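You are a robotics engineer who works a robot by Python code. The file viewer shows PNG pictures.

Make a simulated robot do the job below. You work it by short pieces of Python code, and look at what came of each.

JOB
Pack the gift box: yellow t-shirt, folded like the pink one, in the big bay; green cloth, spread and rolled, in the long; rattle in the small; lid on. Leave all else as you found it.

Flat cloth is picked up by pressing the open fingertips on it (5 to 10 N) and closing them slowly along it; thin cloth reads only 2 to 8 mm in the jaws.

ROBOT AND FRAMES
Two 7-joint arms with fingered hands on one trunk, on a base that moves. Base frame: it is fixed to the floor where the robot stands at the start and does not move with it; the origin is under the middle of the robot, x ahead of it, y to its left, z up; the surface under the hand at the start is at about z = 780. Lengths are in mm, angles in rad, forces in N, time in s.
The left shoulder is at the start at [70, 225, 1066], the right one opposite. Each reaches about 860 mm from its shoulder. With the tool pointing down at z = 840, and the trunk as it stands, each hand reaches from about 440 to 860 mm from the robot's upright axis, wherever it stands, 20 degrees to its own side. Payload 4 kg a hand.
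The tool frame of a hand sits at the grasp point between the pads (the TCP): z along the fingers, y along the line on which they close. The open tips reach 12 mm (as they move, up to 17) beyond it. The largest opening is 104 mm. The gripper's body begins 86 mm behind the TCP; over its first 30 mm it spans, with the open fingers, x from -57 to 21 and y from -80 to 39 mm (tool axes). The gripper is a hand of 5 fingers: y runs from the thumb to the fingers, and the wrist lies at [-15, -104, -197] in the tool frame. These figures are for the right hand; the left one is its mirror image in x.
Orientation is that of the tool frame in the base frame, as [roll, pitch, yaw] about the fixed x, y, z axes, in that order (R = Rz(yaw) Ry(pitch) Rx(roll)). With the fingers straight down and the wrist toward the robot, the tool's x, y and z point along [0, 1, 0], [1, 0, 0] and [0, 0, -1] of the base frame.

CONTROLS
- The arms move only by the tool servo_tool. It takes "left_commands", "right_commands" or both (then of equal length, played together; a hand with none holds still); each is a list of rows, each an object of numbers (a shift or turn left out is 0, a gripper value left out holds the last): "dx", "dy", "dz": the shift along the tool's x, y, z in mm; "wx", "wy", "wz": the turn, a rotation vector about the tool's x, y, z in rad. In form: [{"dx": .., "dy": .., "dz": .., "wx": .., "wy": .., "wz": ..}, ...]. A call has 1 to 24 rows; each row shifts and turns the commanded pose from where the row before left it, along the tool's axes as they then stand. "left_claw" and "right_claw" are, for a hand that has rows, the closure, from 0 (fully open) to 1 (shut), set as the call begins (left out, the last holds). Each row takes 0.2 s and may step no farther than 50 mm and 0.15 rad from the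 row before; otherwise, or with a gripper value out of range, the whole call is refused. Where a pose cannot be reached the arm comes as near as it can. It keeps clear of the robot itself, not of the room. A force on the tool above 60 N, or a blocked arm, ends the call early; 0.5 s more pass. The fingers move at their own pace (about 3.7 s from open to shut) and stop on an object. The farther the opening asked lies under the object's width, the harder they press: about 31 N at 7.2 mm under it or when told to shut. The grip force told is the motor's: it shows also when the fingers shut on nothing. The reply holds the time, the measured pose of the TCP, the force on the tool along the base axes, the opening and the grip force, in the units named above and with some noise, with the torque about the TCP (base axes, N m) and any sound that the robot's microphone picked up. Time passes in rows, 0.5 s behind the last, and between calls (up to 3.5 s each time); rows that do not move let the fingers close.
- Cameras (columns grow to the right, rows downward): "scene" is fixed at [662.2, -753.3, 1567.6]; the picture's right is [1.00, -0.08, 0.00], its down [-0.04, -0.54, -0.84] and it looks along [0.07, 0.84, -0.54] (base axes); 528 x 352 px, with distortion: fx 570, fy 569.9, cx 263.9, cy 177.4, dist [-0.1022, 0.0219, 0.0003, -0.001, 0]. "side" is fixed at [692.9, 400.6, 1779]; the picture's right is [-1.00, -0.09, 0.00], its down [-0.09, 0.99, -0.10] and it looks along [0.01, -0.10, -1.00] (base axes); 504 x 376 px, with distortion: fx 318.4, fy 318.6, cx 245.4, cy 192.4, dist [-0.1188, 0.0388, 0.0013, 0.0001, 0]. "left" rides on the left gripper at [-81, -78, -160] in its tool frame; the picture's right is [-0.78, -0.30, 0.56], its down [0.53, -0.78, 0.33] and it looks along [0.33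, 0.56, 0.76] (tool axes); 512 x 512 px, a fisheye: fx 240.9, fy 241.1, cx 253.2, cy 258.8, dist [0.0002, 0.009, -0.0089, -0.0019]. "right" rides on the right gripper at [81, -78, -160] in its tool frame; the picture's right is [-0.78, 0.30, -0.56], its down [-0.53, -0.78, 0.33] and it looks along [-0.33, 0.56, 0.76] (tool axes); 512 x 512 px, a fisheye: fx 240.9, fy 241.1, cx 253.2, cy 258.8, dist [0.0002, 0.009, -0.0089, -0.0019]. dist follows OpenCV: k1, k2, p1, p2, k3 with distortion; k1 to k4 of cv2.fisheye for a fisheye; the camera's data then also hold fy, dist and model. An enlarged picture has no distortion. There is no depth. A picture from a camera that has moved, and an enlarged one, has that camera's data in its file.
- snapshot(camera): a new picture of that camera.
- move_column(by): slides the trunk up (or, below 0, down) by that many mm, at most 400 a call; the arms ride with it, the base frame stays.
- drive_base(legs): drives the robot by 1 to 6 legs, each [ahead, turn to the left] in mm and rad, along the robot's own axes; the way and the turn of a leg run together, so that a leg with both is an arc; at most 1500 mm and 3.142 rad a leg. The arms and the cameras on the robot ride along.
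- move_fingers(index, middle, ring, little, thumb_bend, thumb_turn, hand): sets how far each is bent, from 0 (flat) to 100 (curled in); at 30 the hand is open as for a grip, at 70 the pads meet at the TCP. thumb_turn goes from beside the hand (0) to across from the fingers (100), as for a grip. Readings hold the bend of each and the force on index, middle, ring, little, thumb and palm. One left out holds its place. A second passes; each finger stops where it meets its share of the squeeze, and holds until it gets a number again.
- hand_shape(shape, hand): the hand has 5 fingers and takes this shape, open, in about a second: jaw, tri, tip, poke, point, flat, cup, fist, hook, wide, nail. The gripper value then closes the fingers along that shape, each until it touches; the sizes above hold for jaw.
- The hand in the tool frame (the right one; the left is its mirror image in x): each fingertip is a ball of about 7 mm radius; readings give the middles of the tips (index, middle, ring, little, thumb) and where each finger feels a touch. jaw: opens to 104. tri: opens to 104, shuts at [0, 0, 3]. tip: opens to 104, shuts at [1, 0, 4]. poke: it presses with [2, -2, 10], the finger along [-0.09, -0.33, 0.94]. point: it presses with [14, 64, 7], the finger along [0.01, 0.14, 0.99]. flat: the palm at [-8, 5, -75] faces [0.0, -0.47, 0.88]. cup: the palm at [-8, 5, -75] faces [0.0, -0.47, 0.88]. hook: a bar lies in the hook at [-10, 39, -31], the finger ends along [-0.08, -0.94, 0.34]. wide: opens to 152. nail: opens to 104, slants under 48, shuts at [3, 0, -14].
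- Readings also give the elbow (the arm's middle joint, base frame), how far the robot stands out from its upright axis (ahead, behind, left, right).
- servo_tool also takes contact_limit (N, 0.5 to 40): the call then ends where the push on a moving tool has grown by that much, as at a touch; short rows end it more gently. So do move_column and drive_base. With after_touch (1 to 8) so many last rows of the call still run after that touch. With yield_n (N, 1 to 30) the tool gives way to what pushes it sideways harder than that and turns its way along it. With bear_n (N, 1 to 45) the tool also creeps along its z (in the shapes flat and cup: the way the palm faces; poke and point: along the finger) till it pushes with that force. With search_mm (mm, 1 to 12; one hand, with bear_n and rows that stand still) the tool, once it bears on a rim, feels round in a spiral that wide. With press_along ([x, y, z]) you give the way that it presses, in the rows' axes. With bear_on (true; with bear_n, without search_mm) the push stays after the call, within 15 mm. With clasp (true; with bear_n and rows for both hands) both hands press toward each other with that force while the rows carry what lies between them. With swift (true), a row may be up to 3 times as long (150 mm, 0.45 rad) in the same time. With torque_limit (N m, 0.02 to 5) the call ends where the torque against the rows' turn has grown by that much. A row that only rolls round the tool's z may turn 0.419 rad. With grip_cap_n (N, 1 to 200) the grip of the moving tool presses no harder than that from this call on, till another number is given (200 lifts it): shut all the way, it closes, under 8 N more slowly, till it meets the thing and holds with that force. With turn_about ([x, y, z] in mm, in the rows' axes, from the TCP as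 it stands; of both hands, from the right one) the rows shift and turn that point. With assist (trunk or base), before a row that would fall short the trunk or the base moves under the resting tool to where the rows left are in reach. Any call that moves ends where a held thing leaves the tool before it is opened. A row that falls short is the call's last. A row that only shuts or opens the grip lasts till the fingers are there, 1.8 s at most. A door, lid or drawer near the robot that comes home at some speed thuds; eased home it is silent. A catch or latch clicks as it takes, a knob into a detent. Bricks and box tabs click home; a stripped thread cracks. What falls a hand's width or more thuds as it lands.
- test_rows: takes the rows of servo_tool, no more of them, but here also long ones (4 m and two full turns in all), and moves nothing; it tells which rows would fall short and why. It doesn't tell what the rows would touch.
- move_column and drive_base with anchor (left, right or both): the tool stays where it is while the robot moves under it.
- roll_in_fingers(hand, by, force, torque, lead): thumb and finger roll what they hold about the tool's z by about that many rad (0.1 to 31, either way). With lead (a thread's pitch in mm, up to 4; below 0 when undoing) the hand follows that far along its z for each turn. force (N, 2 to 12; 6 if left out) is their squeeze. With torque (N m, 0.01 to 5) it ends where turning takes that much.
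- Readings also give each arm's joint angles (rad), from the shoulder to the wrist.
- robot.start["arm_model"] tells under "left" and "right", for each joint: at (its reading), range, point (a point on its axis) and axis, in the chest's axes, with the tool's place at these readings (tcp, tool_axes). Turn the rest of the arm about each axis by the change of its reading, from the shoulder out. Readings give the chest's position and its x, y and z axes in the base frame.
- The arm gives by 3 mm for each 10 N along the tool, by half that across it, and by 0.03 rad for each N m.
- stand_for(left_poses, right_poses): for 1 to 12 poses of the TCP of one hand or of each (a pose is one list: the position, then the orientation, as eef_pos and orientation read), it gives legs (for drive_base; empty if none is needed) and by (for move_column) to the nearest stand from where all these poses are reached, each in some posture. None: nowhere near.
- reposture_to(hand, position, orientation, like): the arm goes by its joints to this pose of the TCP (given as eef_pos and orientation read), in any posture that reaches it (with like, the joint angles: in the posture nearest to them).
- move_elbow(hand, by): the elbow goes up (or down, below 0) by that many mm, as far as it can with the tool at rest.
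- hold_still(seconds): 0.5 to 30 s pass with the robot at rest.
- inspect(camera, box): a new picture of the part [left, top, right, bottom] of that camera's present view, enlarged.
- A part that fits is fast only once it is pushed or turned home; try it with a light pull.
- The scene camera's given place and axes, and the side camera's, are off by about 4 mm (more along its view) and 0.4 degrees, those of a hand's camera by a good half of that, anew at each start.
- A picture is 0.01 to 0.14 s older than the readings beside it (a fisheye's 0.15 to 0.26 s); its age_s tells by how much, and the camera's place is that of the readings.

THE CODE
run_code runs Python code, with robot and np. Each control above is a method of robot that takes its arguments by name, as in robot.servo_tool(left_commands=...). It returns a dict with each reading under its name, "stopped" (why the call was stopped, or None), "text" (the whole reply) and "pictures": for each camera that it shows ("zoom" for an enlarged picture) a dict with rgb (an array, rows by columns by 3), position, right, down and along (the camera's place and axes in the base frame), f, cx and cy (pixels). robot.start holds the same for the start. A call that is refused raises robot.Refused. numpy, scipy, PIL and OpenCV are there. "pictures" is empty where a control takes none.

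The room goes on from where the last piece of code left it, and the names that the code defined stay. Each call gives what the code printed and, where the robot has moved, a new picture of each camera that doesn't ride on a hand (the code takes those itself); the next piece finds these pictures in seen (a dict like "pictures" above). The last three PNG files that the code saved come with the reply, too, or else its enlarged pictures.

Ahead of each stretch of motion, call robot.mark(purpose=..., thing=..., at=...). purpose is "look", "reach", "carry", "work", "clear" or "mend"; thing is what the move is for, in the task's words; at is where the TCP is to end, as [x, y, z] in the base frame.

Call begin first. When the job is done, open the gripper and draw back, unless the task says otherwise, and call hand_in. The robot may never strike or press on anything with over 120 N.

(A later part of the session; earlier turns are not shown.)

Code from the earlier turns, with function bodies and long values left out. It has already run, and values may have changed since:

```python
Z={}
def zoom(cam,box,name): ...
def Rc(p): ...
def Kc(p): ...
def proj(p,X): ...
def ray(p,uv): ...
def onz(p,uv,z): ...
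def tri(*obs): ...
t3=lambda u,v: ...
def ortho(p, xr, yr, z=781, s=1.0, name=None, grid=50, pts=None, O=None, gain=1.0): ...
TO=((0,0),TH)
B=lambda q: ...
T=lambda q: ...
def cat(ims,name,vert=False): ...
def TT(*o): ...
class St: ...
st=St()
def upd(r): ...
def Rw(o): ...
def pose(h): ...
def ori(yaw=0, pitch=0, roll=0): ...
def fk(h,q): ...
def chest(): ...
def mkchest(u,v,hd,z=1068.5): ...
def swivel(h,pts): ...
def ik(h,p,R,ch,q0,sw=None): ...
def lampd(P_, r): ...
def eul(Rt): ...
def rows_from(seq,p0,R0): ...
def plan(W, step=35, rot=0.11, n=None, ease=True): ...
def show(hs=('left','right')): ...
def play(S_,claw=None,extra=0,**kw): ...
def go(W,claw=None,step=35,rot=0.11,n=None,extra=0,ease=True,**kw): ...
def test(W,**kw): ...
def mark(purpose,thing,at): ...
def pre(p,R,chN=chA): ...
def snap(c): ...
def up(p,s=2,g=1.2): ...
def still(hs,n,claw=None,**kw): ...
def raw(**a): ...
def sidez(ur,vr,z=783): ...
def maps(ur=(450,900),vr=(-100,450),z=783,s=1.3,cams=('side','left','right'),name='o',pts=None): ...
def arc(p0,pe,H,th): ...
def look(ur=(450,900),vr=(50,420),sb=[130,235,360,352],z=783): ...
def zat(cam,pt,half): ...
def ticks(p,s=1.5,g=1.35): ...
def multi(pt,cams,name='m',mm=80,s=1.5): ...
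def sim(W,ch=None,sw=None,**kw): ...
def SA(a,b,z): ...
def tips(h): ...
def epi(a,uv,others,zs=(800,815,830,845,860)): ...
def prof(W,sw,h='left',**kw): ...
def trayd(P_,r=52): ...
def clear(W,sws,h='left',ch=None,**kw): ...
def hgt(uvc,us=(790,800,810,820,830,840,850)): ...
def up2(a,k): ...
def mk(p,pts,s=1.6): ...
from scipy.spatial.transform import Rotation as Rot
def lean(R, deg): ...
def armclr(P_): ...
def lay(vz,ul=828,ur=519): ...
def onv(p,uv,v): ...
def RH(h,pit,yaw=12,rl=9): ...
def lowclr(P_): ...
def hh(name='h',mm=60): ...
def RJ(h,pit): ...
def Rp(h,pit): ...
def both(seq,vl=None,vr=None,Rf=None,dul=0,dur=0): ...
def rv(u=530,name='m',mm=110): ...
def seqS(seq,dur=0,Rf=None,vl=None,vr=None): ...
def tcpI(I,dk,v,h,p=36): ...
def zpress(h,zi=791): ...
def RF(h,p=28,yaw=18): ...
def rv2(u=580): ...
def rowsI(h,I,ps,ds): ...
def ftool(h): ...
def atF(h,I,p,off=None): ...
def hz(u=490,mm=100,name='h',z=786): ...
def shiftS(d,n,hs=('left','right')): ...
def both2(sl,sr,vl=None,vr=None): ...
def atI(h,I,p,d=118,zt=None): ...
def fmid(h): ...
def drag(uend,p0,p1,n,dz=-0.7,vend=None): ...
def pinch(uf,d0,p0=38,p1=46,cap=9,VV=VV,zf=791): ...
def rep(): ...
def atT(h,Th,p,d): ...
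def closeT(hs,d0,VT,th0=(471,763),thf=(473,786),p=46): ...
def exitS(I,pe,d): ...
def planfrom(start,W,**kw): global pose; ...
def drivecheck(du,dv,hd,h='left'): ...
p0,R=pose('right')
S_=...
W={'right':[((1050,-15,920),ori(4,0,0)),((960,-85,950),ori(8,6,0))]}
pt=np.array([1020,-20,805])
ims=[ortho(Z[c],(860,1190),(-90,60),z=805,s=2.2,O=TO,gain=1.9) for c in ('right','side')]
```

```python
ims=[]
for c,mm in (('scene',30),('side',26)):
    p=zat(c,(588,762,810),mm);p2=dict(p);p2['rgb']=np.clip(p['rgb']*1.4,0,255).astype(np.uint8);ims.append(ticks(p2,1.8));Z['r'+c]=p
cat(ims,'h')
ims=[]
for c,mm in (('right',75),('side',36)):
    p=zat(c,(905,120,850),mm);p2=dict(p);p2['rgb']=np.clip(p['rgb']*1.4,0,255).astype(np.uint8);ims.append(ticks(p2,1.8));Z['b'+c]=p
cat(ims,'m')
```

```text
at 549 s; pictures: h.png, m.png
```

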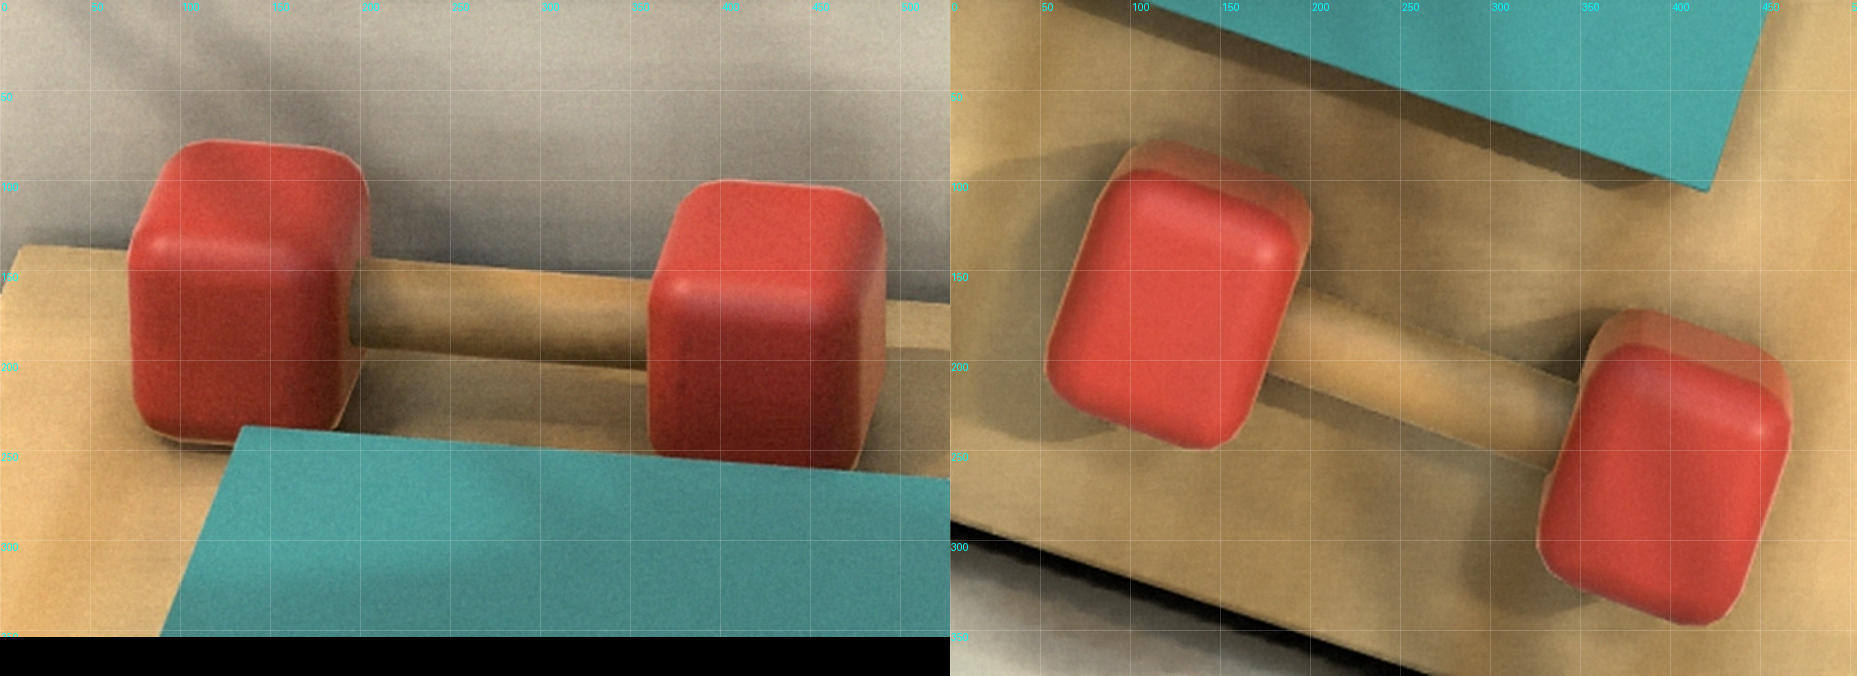

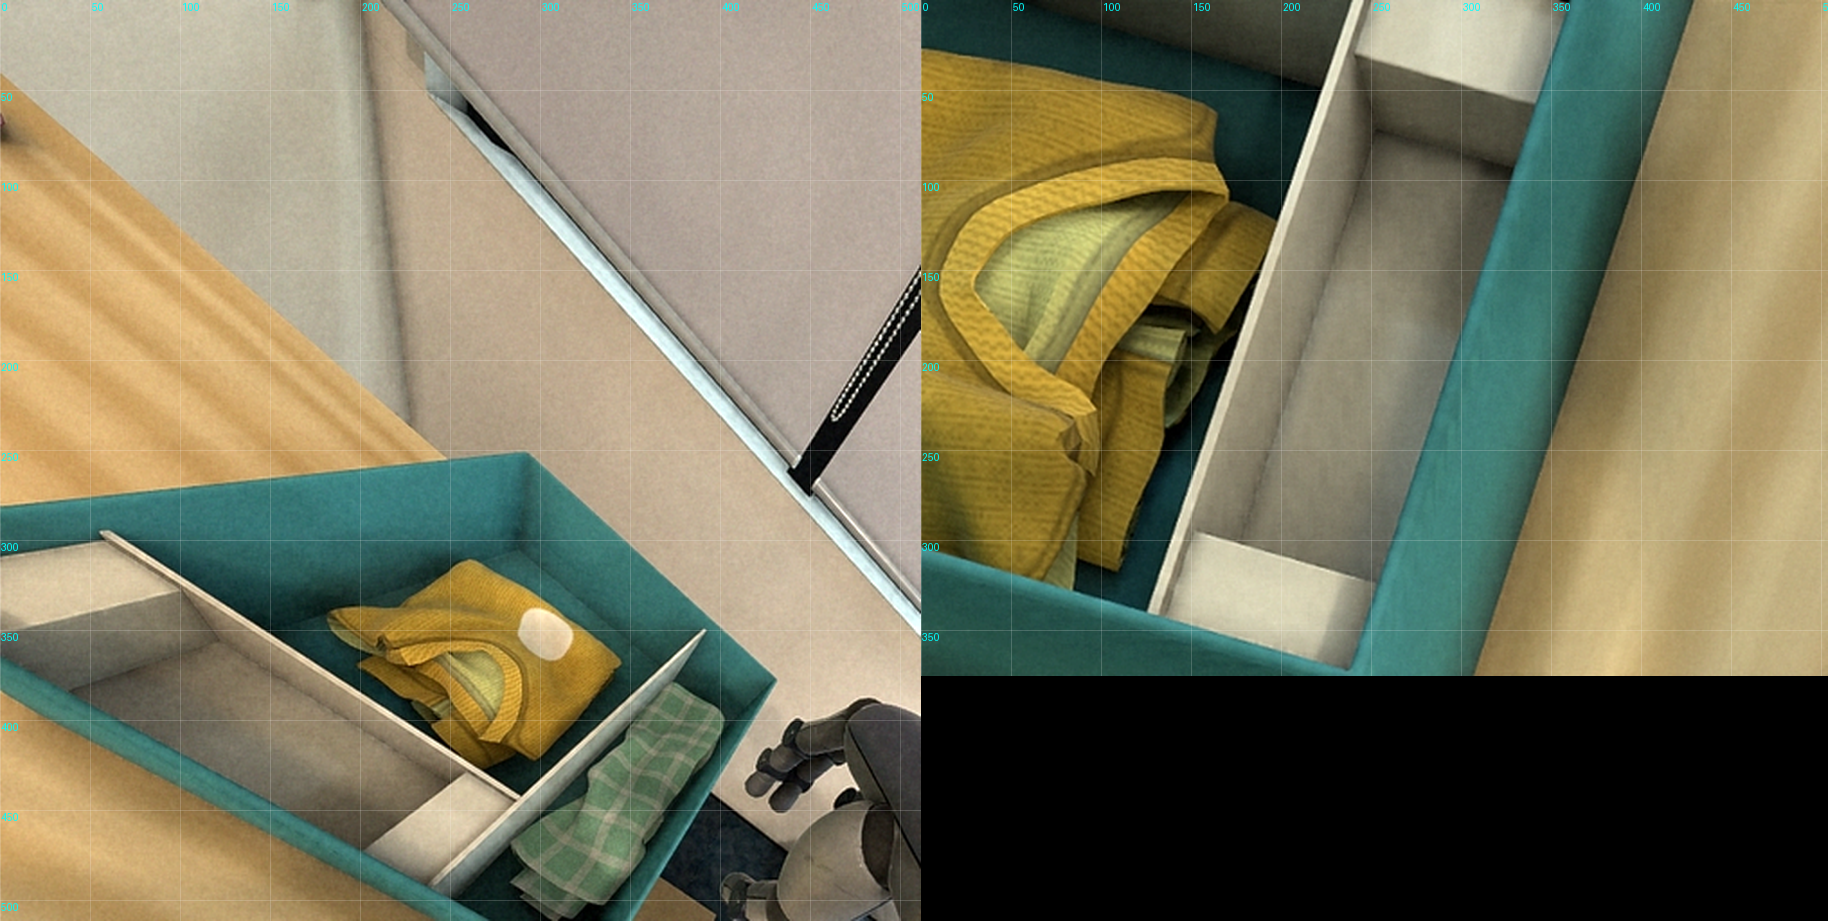

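```python
a,b=Z['rscene'],Z['rside']
print('head near top',TT((a,(142,105)),(b,(397,270))));print('head far top',TT((a,(426,127)),(b,(124,173))))
print('bar centre',TT((a,(280,175)),(b,(262,208))))
r_,s_=Z['bright'],Z['bside']
print('block right top corner',TT((r_,(259,428)),(s_,(240,30))))
print('block left top corner',TT((r_,(101,327)),(s_,(153,295))))
for z in (815,820,825,830,835): print(z,T(onz(r_,(122,356),z)).round(),T(onz(s_,(253,73),z)).round())
ims=[ortho(b,(500,680),(700,840),z=z,s=3.5,O=TO,gain=1.3,grid=20) for z in (805,827)]
cat(ims,'o')
ims=[ortho(p,(860,950),(10,240),z=z,s=4,O=TO,gain=1.3,grid=20) for p,z in ((r_,866),(s_,866))]
cat(ims,'m')
```

```text
head near top (array([541., 772., 829.]), array([4.5, 4.5]))
head far top (array([631., 770., 828.]), array([4.2, 4.2]))
bar centre (array([585., 772., 807.]), array([3.4, 3.4]))
block right top corner (array([931.,  55., 864.]), array([0.3, 0.3]))
block left top corner (array([929., 191., 864.]), array([0.2, 0.2]))
815 [931. 201. 815.] [936.  49. 815.]
820 [930. 197. 820.] [934.  52. 820.]
825 [929. 193. 825.] [932.  54. 825.]
830 [927. 190. 830.] [930.  57. 830.]
835 [926. 186. 835.] [928.  59. 835.]
at 549 s; pictures: o.png, m.png
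```

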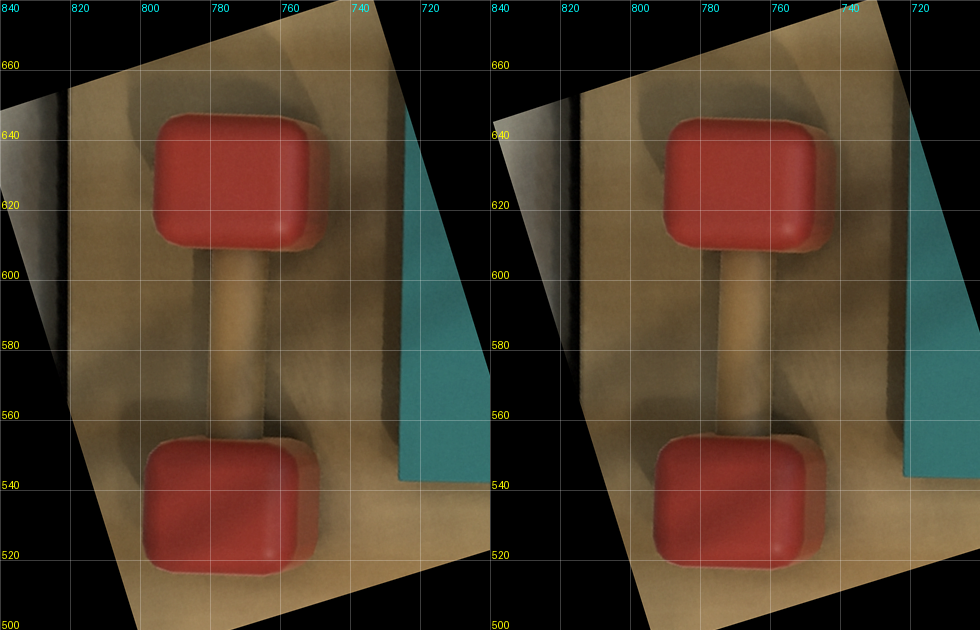

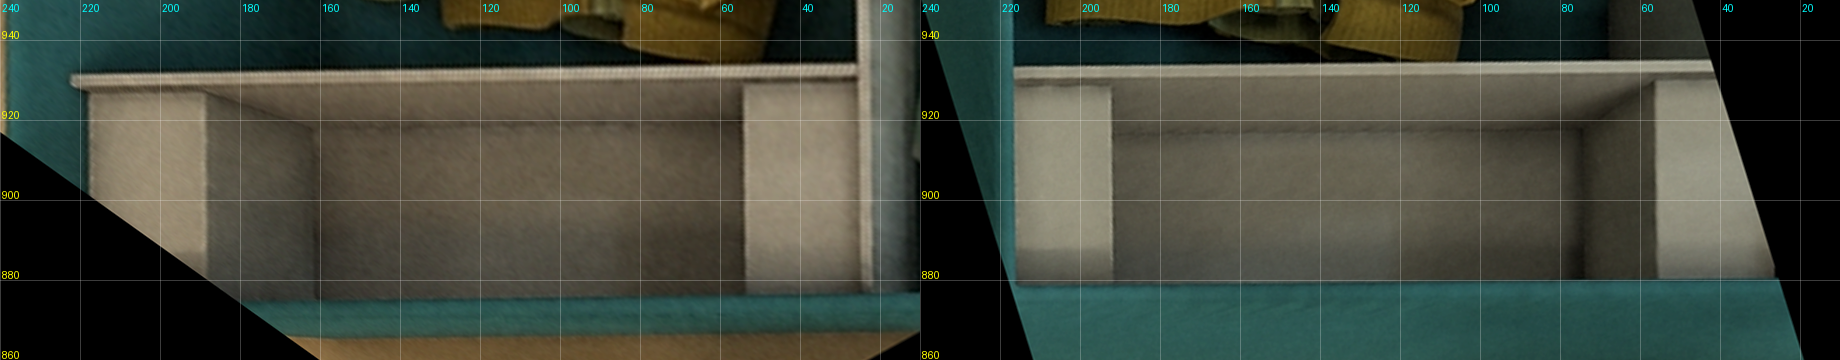

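```python
qL=np.array(st.r['left_joint angles']);ch=chest()
def ikk(h,p,R,sw,q0,ch=None):
    q=q0.copy()
    for _ in range(4):q,e,pts,s=ik(h,p,R,ch or chest(),q,sw)
    return q,e,pts,s
def jpath(h,q0,q1,n=10):
    ch=chest();o=[]
    for f in np.linspace(0,1,n):
        q=q0+(q1-q0)*f;a,b,pts=fk(h,q);P_=pts@ch[1].T+ch[0];t=ch[1]@a+ch[0]
        o.append((t.round().astype(int).tolist(),round(swivel(h,pts)),round(lampd(np.vstack([P_[[1,3,5]],t]),55)),round(trayd(P_[[1,3,5]]))))
    return o
for sw in (-10,0,10,20,30):
    q1,e,pts,s=ikk('left',(586,768,885),ori(88,5,0),sw,qL)
    q2,e2,pts2,s2=ikk('left',(586,770,807),ori(88,5,0),sw,q1)
    print(sw,e.round(1),np.round(q1,2).tolist(),pts[3].round(),'lamp',round(lampd(pts[[1,3,5]],55)),round(lampd(pts2[[1,3,5]],55)),'low',round(trayd(pts[[1,3,5]])),round(trayd(pts2[[1,3,5]])),pts2[3].round())
q1=ikk('left',(586,768,885),ori(88,5,0),0,qL)[0]
for o in jpath('left',qL,q1):print(o)
```

```text
-10 0.0 [0.47, 0.33, 0.89, 1.69, -0.41, -1.51, 0.23] [479. 403. 902.] lamp 60 73 low 67 49 [463. 379. 883.]
0 0.0 [0.37, 0.41, 0.81, 1.69, -0.3, -1.55, 0.36] [444. 421. 898.] lamp 47 62 low 69 57 [430. 395. 880.]
10 0.0 [0.27, 0.5, 0.73, 1.69, -0.19, -1.59, 0.49] [410. 440. 902.] lamp 33 50 low 86 77 [398. 413. 883.]
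20 0.0 [0.17, 0.6, 0.66, 1.69, -0.08, -1.6, 0.62] [378. 460. 912.] lamp 19 37 low 112 96 [368. 434. 892.]
30 0.0 [0.08, 0.7, 0.6, 1.69, 0.04, -1.61, 0.76] [348. 480. 928.] lamp 4 24 low 126 105 [341. 454. 906.]
([746, 297, 859], 23, 93, 53)
([760, 369, 853], 24, 88, 52)
([764, 442, 854], 24, 82, 58)
([759, 513, 861], 23, 76, 69)
([743, 579, 870], 21, 71, 79)
([719, 637, 879], 18, 65, 79)
([689, 686, 887], 15, 61, 74)
([654, 724, 891], 10, 56, 68)
([619, 752, 890], 5, 51, 66)
([586, 768, 885], 0, 47, 69)
at 549 s; pictures: none, as the robot has not moved
```

```python
W={'left':[((752,330,885),ori(3,26,-4)),((756,380,900),ori(10,22,-2))],'right':[((880,-130,955),ori(12,14,0)),((790,-160,950),ori(18,22,0))]}
mark('reach','rattle',(586,768,888))
go(W,claw={'left':0.7},step=40,rot=0.12,grip_cap_n=15)
show()
qL=np.array(st.r['left_joint angles'])
q1=ikk('left',(586,768,888),ori(88,5,0),-5,qL)[0]
for o in jpath('left',qL,q1):print(o)
```

```text
| right hand out of reach, approached as far as the arm can: row 5 (row 5: joint 4 at its end (1 is at the shoulder); short by 5.0 mm and 0.0 rad)
  | left joints allow a turn about the tool's z of: [4.189, -0.698]
  | right joints allow a turn about the tool's z of: [0.0, -0.524]
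left p [755.6 365.  897. ] y [0.91, 0.12, 0.39] z [0.4, 0.01, -0.92] F [ 0.6 -0.3 -0.2] w 29.4 g 0.0 ff [0.0, 0.0, 0.0, 0.0, 0.0, 0.0] 
    elbow [322.6 365.4 860. ] sw 23 q [-0.1, 0.34, 0.09, 2.35, 0.33, -1.18, 0.16] lamp 79
right p [ 820.5 -152.1  952.6] y [0.91, 0.26, 0.34] z [0.32, 0.1, -0.94] F [ 0.3 -1.3  2.2] w 42.6 g 0.0 ff [0.0, 0.1, 0.1, 0.0, 0.1, 0.0] 
    elbow [ 549.4 -497.4 1146. ] sw 94 q [1.01, 1.46, -1.31, 2.51, 0.34, -1.0, 1.33] lamp 575
t 550.8 stopped None chest [ 329.2   21.6 1173.5] hd 10.9
([755, 365, 894], 23, 79, 65)
([762, 431, 897], 22, 76, 75)
([760, 496, 902], 21, 72, 78)
([749, 556, 907], 19, 69, 80)
([730, 611, 912], 16, 66, 73)
([706, 658, 915], 13, 63, 66)
([677, 699, 914], 9, 60, 62)
([646, 730, 910], 5, 58, 60)
([615, 753, 901], 0, 55, 62)
([586, 768, 888], -5, 53, 67)
at 551 s; pictures: scene, side
```

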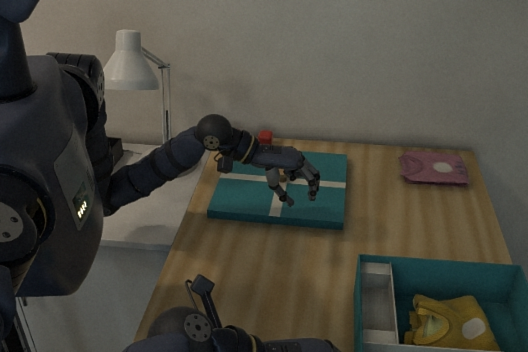

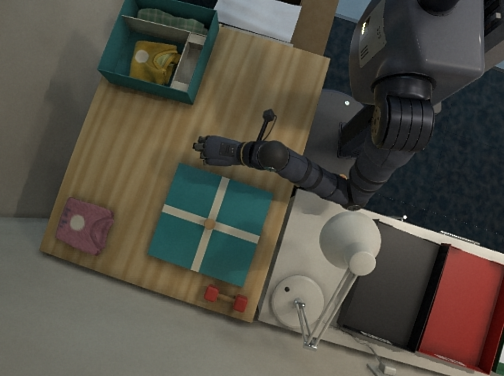

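```python
def repo(h,p,R,q):
    Rb=np.array([B(R[:,i]) for i in range(3)]).T
    r=upd(robot.reposture_to(hand=h,position=[float(x) for x in B(p)],orientation=[float(x) for x in Rot.from_matrix(Rb).as_euler('xyz')],like=[float(x) for x in q]))
    if r['stopped']:print('STOPPED',r['stopped'])
    for l in r['text'].split('\n'):
        if not l.startswith(('left_','right_','time_s','trunk','robot x','stands','chest')) and 'joints allow' not in l: print('  |',l)
    return r
p,R=pose('left');Rb=np.array([B(R[:,i]) for i in range(3)]).T
print(Rot.from_matrix(Rb).as_euler('xyz'),st.r['left_orientation'],B(p),st.r['left_eef_pos'])
assert np.allclose(Rot.from_matrix(Rb).as_euler('xyz'),st.r['left_orientation'],atol=0.02)
repo('left',(586,768,888),ori(88,5,0),q1)
show(['left']);print(ftool('left').round(1))
ims=[]
for c,mm in (('left',90),('side',30),('scene',40)):
    p=zat(c,(583,770,815),mm);p2=dict(p);p2['rgb']=np.clip(p['rgb']*1.3,0,255).astype(np.uint8);ims.append(ticks(p2,1.25))
cat(ims,'h')
ims=[ortho(Z['left'],(500,680),(700,840),z=z,s=3.5,O=TO,gain=1.3,grid=20) for z in (803.5,825.5)]
cat(ims,'o')
```

```text
[2.7 0.  1.5] [2.736, 0.04, 1.482] [814.6 201.4 897. ] [814.6, 201.4, 897.0]
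left p [586.2 767.9 887.6] y [0.03, 1.0, 0.09] z [0.0, 0.09, -1.0] F [1.  0.  0.6] w 30.9 g 0.1 ff [0.0, 0.1, 0.0, 0.0, 0.0, 0.1] 
    elbow [464.1 411.5 899. ] sw -6 q [0.42, 0.36, 0.85, 1.68, -0.36, -1.53, 0.29] lamp 55
t 552.7 stopped None chest [ 328.7   21.6 1173.1] hd 10.9
[[ -8.7  23.1   5. ]
 [  8.7  22.6   4.7]
 [ 25.6  -7.  -54.8]
 [ 36.   -8.4 -62.2]
 [  0.1 -24.1   3. ]]
at 553 s; pictures: scene, side, h.png, o.png
```

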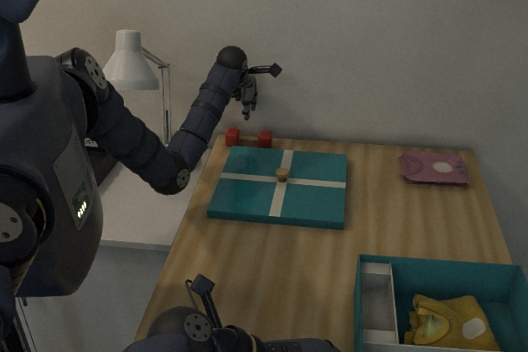

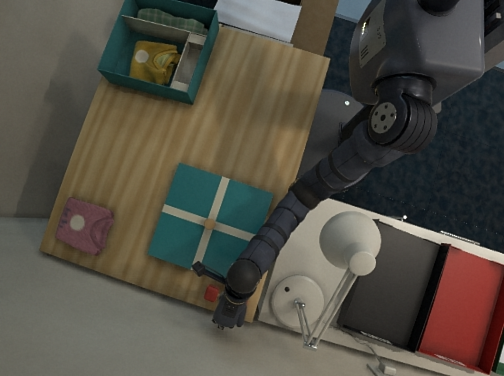

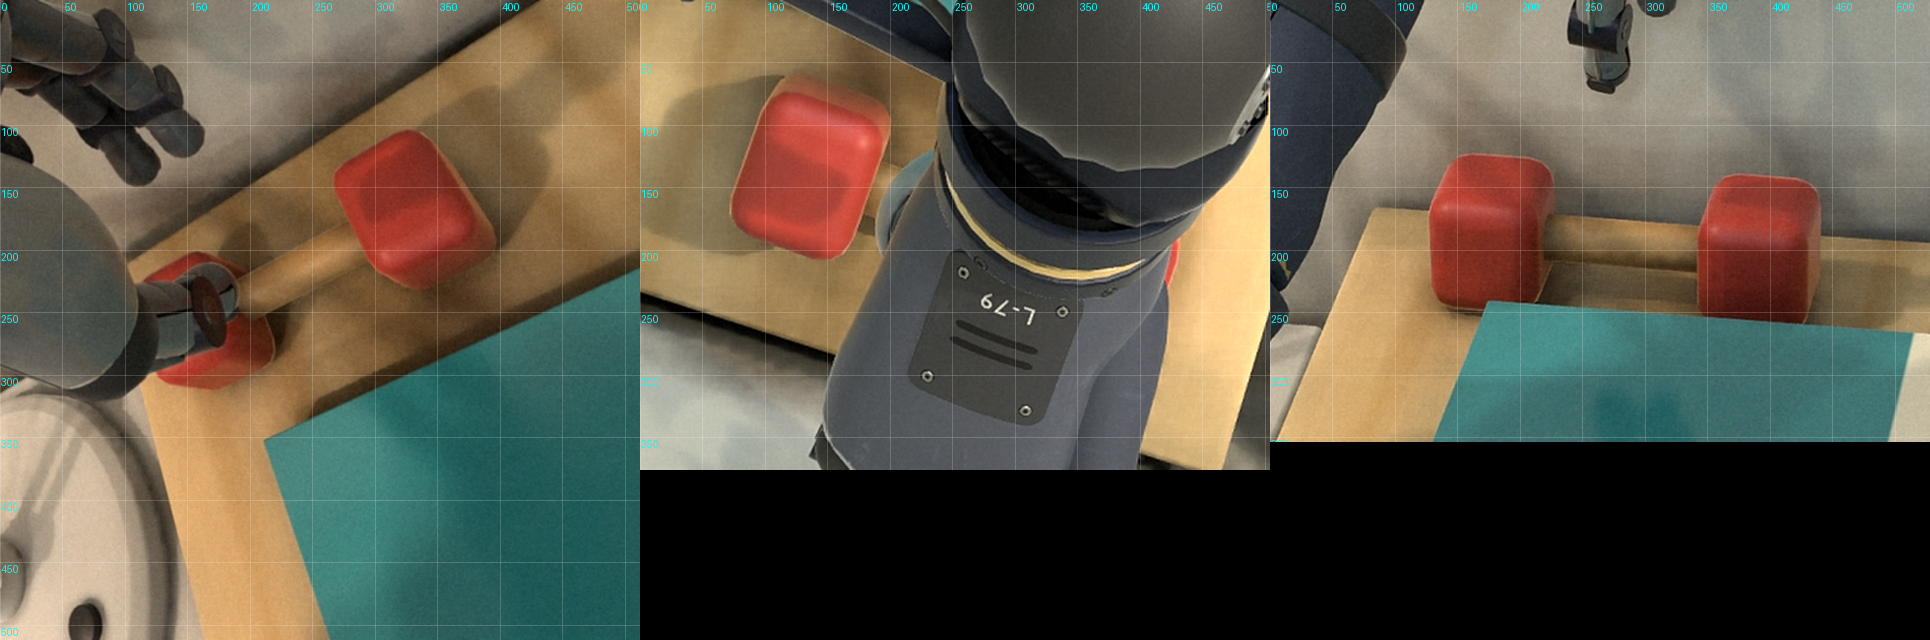

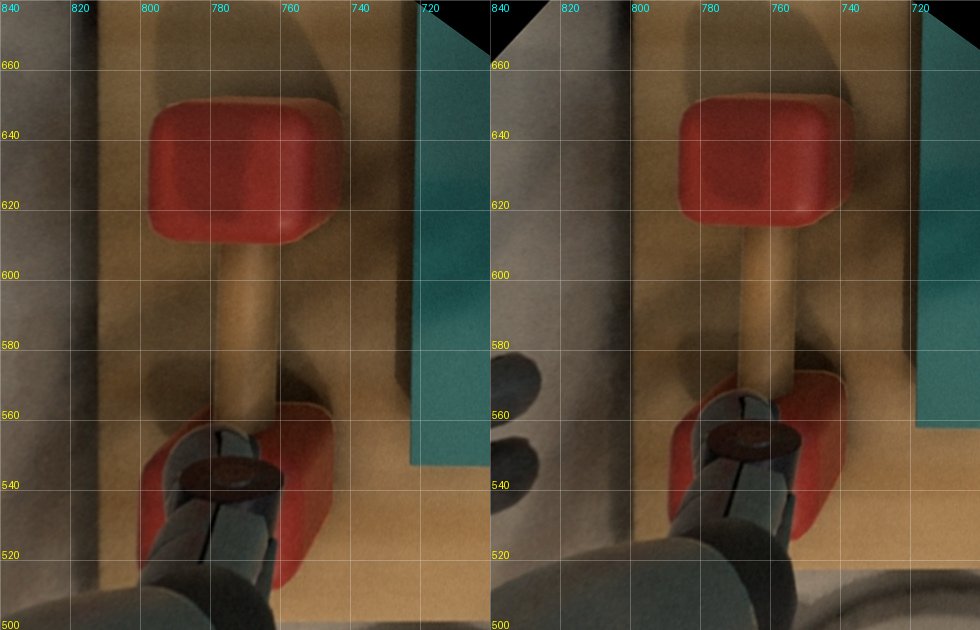

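```python
R=ori(88.5,5,0)
mark('reach','rattle',(589.5,769.5,807))
go({'left':[((589.5,769,850),R),((589.5,769.5,832),R)]},step=22,claw={'left':0.74})
r=go({'left':[((589.5,769.5,807),R)]},step=6,contact_limit=5)
show(['left']);print(tips('left').round(1),st.r['left_touch'])
ims=[]
for c,mm in (('left',90),('scene',35)):
    p=zat(c,(586,770,815),mm);p2=dict(p);p2['rgb']=np.clip(p['rgb']*1.4,0,255).astype(np.uint8);ims.append(ticks(p2,1.7))
cat(ims,'h')
```

```text
| left joints allow a turn about the tool's z of: [2.618, -1.92]
  | left joints allow a turn about the tool's z of: [2.443, -1.92]
left p [589.9 769.9 806.6] y [0.02, 1.0, 0.09] z [0.01, 0.09, -1.0] F [0.6 0.3 1.1] w 27.8 g 0.1 ff [0.0, 0.1, 0.1, 0.1, 0.0, 0.0] 
    elbow [449.3 384.9 881. ] sw -6 q [0.34, 0.29, 0.88, 1.56, -0.37, -1.31, 0.38] lamp 69
t 555.2 stopped None chest [ 328.7   21.7 1173.1] hd 10.9
[[598.4 789.6 804.5]
 [581.3 790.  804.7]
 [563.8 758.7 860.4]
 [553.3 756.9 867.6]
 [589.1 748.6 801.5]] [[-0.8, 5.6, 7.7], None, None, None, None]
at 555 s; pictures: scene, side, h.png
```

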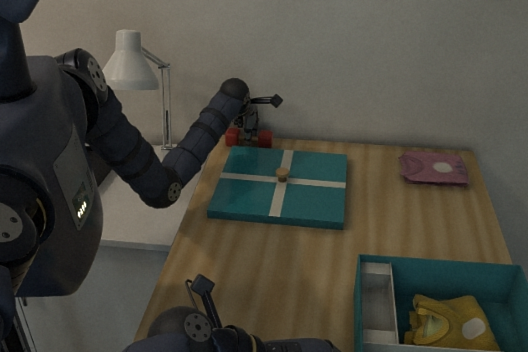

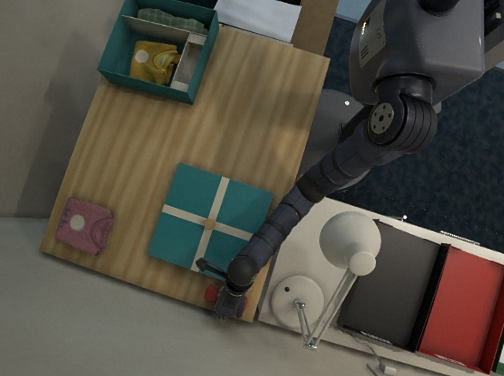

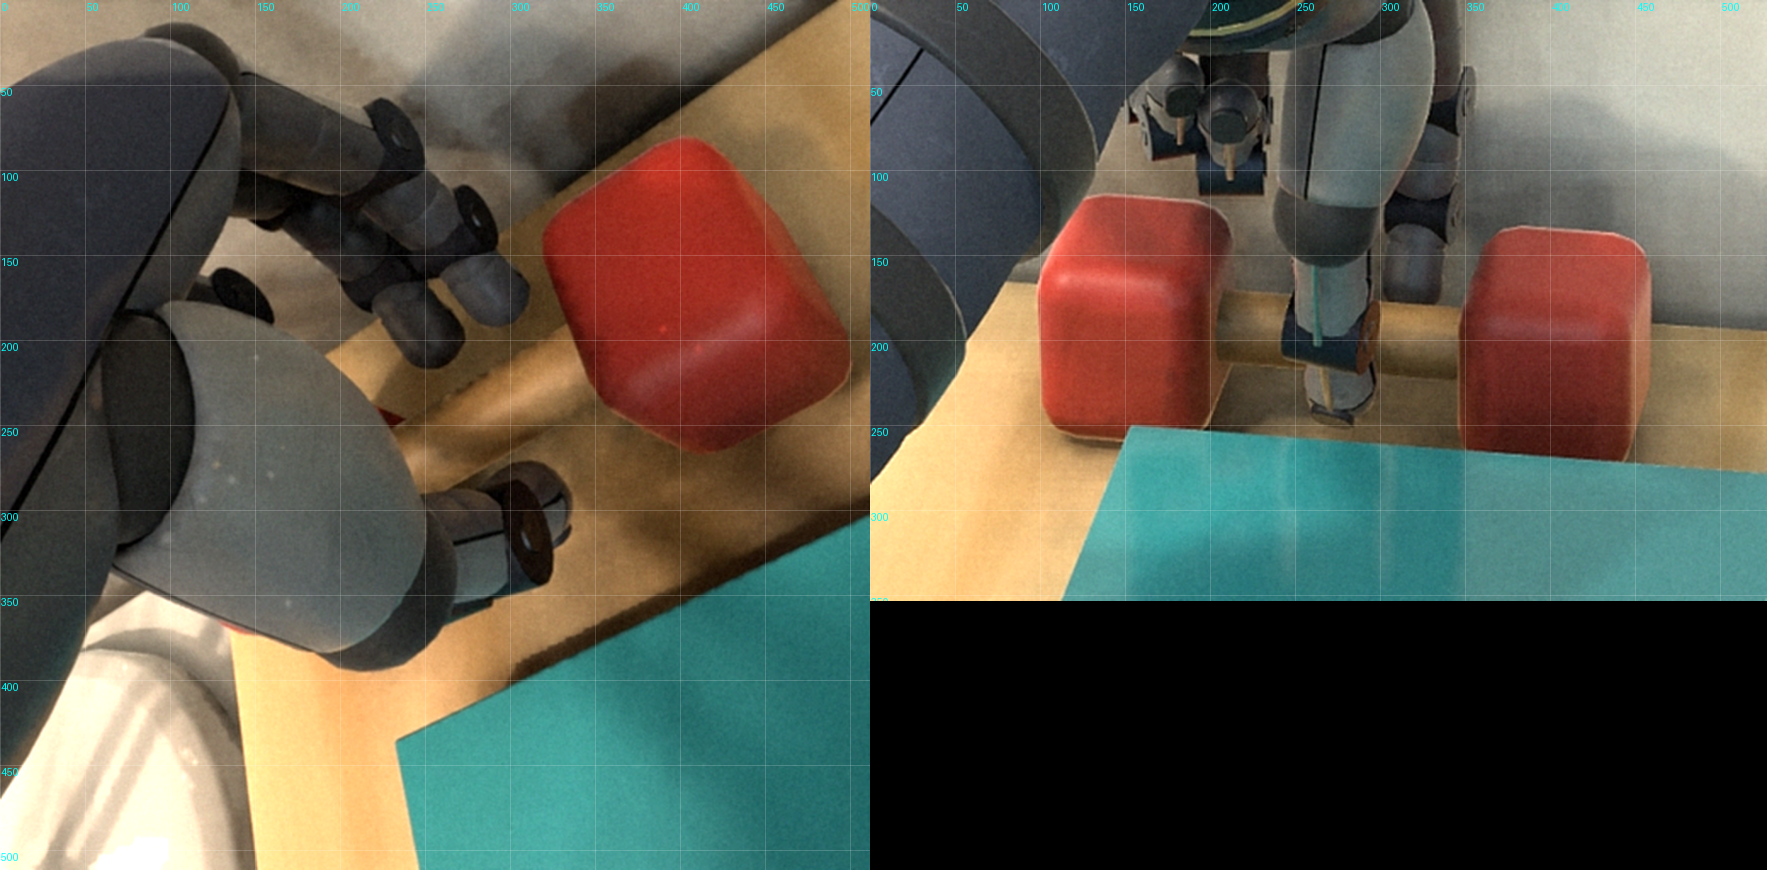

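```python
play(shiftS((0,0,-1.5),1,hs=('left',)),claw={'left':1.0},extra=5,grip_cap_n=15)
show(['left']);print(ftool('left').round(1),st.r['left_touch'])
mark('carry','rattle',(592,762,880))
p0,R=pose('left')
play({'left':[(p0+np.array(d),R) for d in ((0,0,5),(0,-1,16),(1,-3,34),(2,-6,54),(3,-8,70),(3,-9,77))]})
show(['left']);print(ftool('left').round(1),st.r['left_touch'])
ims=[]
for c,mm in (('left',110),('scene',35)):
    p=zat(c,pose('left')[0],mm);p2=dict(p);p2['rgb']=np.clip(p['rgb']*1.4,0,255).astype(np.uint8);ims.append(ticks(p2,1.7))
cat(ims,'h')
```

```text
| left joints allow a turn about the tool's z of: [2.443, -1.92]
left p [590.  769.8 805.7] y [0.02, 1.0, 0.09] z [0.01, 0.09, -1.0] F [0.4 0.9 0.9] w 11.4 g 15.2 ff [6.7, 6.7, 0.0, 0.1, 13.2, 0.0] 
    elbow [449.3 384.9 881. ] sw -6 q [0.34, 0.29, 0.88, 1.56, -0.37, -1.31, 0.38] lamp 69
t 556.9 stopped None chest [ 328.7   21.7 1173.1] hd 10.9
[[ -7.8  12.4   3.9]
 [  9.5  12.1   4.1]
 [ 25.1  -6.7 -58.9]
 [ 35.3  -8.  -65.1]
 [ -0.5 -14.2   3.1]] [[-8.0, 7.8, 3.4], [9.7, 7.2, 3.1], None, None, [-0.1, -8.9, 2.2]]
  | left joints allow a turn about the tool's z of: [2.793, -2.269]
left p [593.6 760.7 882.6] y [0.02, 1.0, 0.09] z [0.01, 0.09, -1.0] F [ 0.5  0.5 -2.1] w 11.8 g 15.0 ff [6.8, 7.4, 0.0, 0.0, 14.2, 0.0] 
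    elbow [468.1 402.2 896. ] sw -6 q [0.43, 0.34, 0.84, 1.7, -0.39, -1.52, 0.31] lamp 60
t 558.6 stopped None chest [ 328.7   21.8 1173.1] hd 10.9
[[ -7.9  12.1   3.7]
 [  9.   11.6   2.9]
 [ 25.   -3.4 -66.3]
 [ 36.9  -4.8 -70.8]
 [ -0.5 -14.2   3.1]] [[-8.2, 7.1, 2.5], [9.3, 7.4, 3.1], None, None, [0.1, -9.3, 2.8]]
at 559 s; pictures: scene, side, h.png
```

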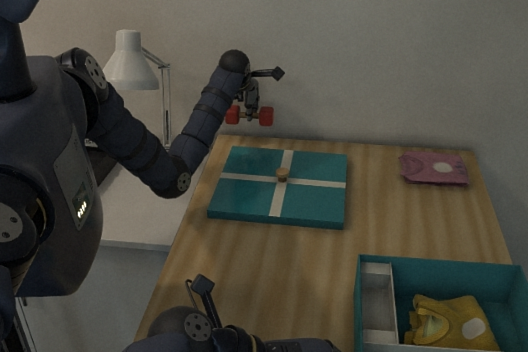

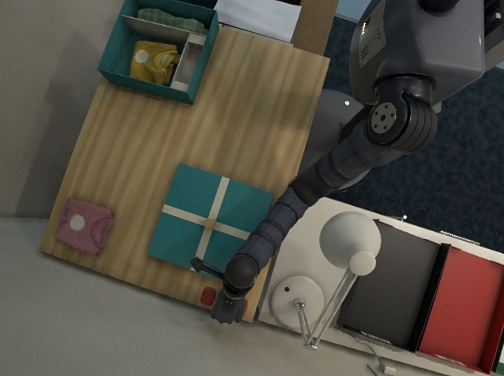

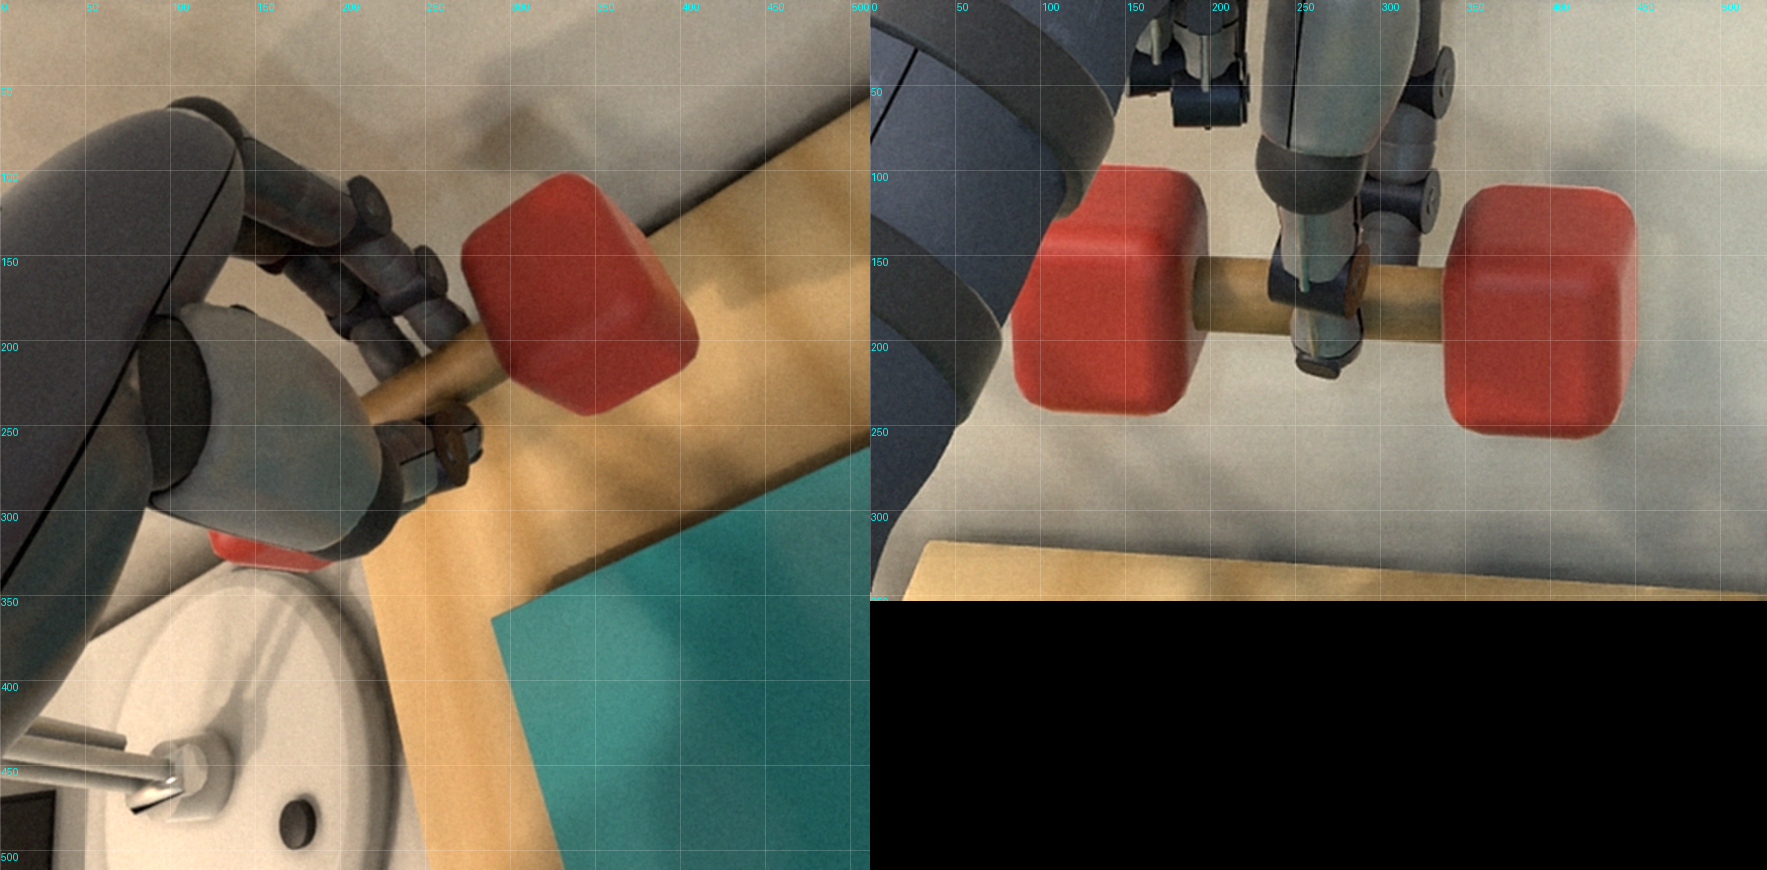

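```python
qL=np.array(st.r['left_joint angles'])
tgt=((903,121,928),ori(0.8,2,0))
for sw in (0,10,20):
    q1,e,pts,s=ikk('left',*tgt,sw,qL);print(sw,e.round(1),np.round(q1,2).tolist(),pts[3].round())
q1=ikk('left',*tgt,10,qL)[0]
for o in jpath('left',qL,q1,12):print(o)
```

```text
0 0.0 [0.6, -0.27, -0.38, 1.69, -0.18, -1.68, 0.2] [563. 198. 920.]
10 0.0 [0.66, -0.16, -0.48, 1.69, -0.05, -1.69, 0.34] [574. 235. 924.]
20 0.0 [0.72, -0.05, -0.6, 1.69, 0.08, -1.69, 0.47] [585. 272. 934.]
([594, 761, 880], -6, 60, 62)
([653, 724, 875], -5, 69, 60)
([709, 680, 871], -5, 77, 59)
([760, 629, 871], -4, 85, 60)
([805, 573, 872], -3, 94, 61)
([843, 513, 876], -2, 101, 62)
([873, 449, 882], 0, 109, 65)
([895, 383, 890], 1, 115, 68)
([909, 316, 899], 3, 120, 73)
([915, 249, 909], 5, 125, 77)
([913, 184, 919], 7, 129, 83)
([903, 121, 928], 10, 133, 89)
at 559 s; pictures: none, as the robot has not moved
```

```python
W={'left':[((690,660,915),ori(68,5,0)),((830,430,938),ori(30,4,0)),((897,190,938),ori(4,2,0)),((903,121,922),ori(0.8,2,0))]}
print(test(W)['text'].split('\n')[0]);clear(W,[-6,10,25,40])
mark('carry','rattle',(903,121,922))
go(W,step=42,rot=0.12)
show(['left']);print(ftool('left').round(1),st.r['left_touch'])
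ims=[]
for c,mm in (('left',150),('scene',75)):
    p=zat(c,(903,121,890),mm);p2=dict(p);p2['rgb']=np.clip(p['rgb']*1.4,0,255).astype(np.uint8);ims.append(ticks(p2,1.7))
cat(ims,'h')
ims=[ortho(Z['left'],(850,960),(10,240),z=z,s=4,O=TO,gain=1.4,grid=20) for z in (864,942)]
cat(ims,'o')
```

```text
25 rows: every row is in reach
left fingertips at the last pose, as now bent (base frame): [[918.0, -78.0, 918.0], [921.0, -62.0, 918.0], [907.0, -42.0, 986.0], [908.0, -30.0, 990.0], [894.0, -65.0, 917.0]]
every row is in reach
sw,lamp,low,-err [(-6, 62.0, 57.0, -0.0), (10, 38.0, 60.0, -0.0), (25, 14.0, 82.0, -0.0), (40, -14.0, 118.0, -0.0)] q [0.88, 0.14, -0.85, 1.68, 0.32, -1.62, 0.74]
STOPPED stopped in row 8 (left hand): the held thing left the tool; the commanded pose is now the measured one
  | left joints allow a turn about the tool's z of: [3.84, -3.142]
  | heard: thud
  | stopped in row 8 (left hand): the held thing left the tool; the commanded pose is now the measured one
left p [757.7 566.  928.1] y [0.62, 0.78, 0.08] z [0.05, 0.06, -1.0] F [0.5 0.1 0.2] w 0.0 g 9.9 ff [0.0, 0.1, 0.0, 0.0, 0.0, 0.0] 
    elbow [492.7 363.4 889. ] sw 2 q [0.45, 0.22, 0.36, 1.95, -0.17, -1.74, 0.21] lamp 83
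t 560.6 stopped stopped in row 8 (left hand): the held thing left the tool; the commanded pose is now the measured one chest [ 328.5   21.9 1172.9] hd 10.9
[[ -8.9   6.7   4.1]
 [  8.4   5.3   3.9]
 [ 24.5  -7.7 -55.9]
 [ 35.9  -7.3 -61.5]
 [  0.   -7.9   3.4]] [[-8.2, 7.1, 2.5], [9.3, 7.4, 3.1], None, None, [0.1, -9.3, 2.8]]
at 561 s; pictures: scene, side, h.png, o.png
```

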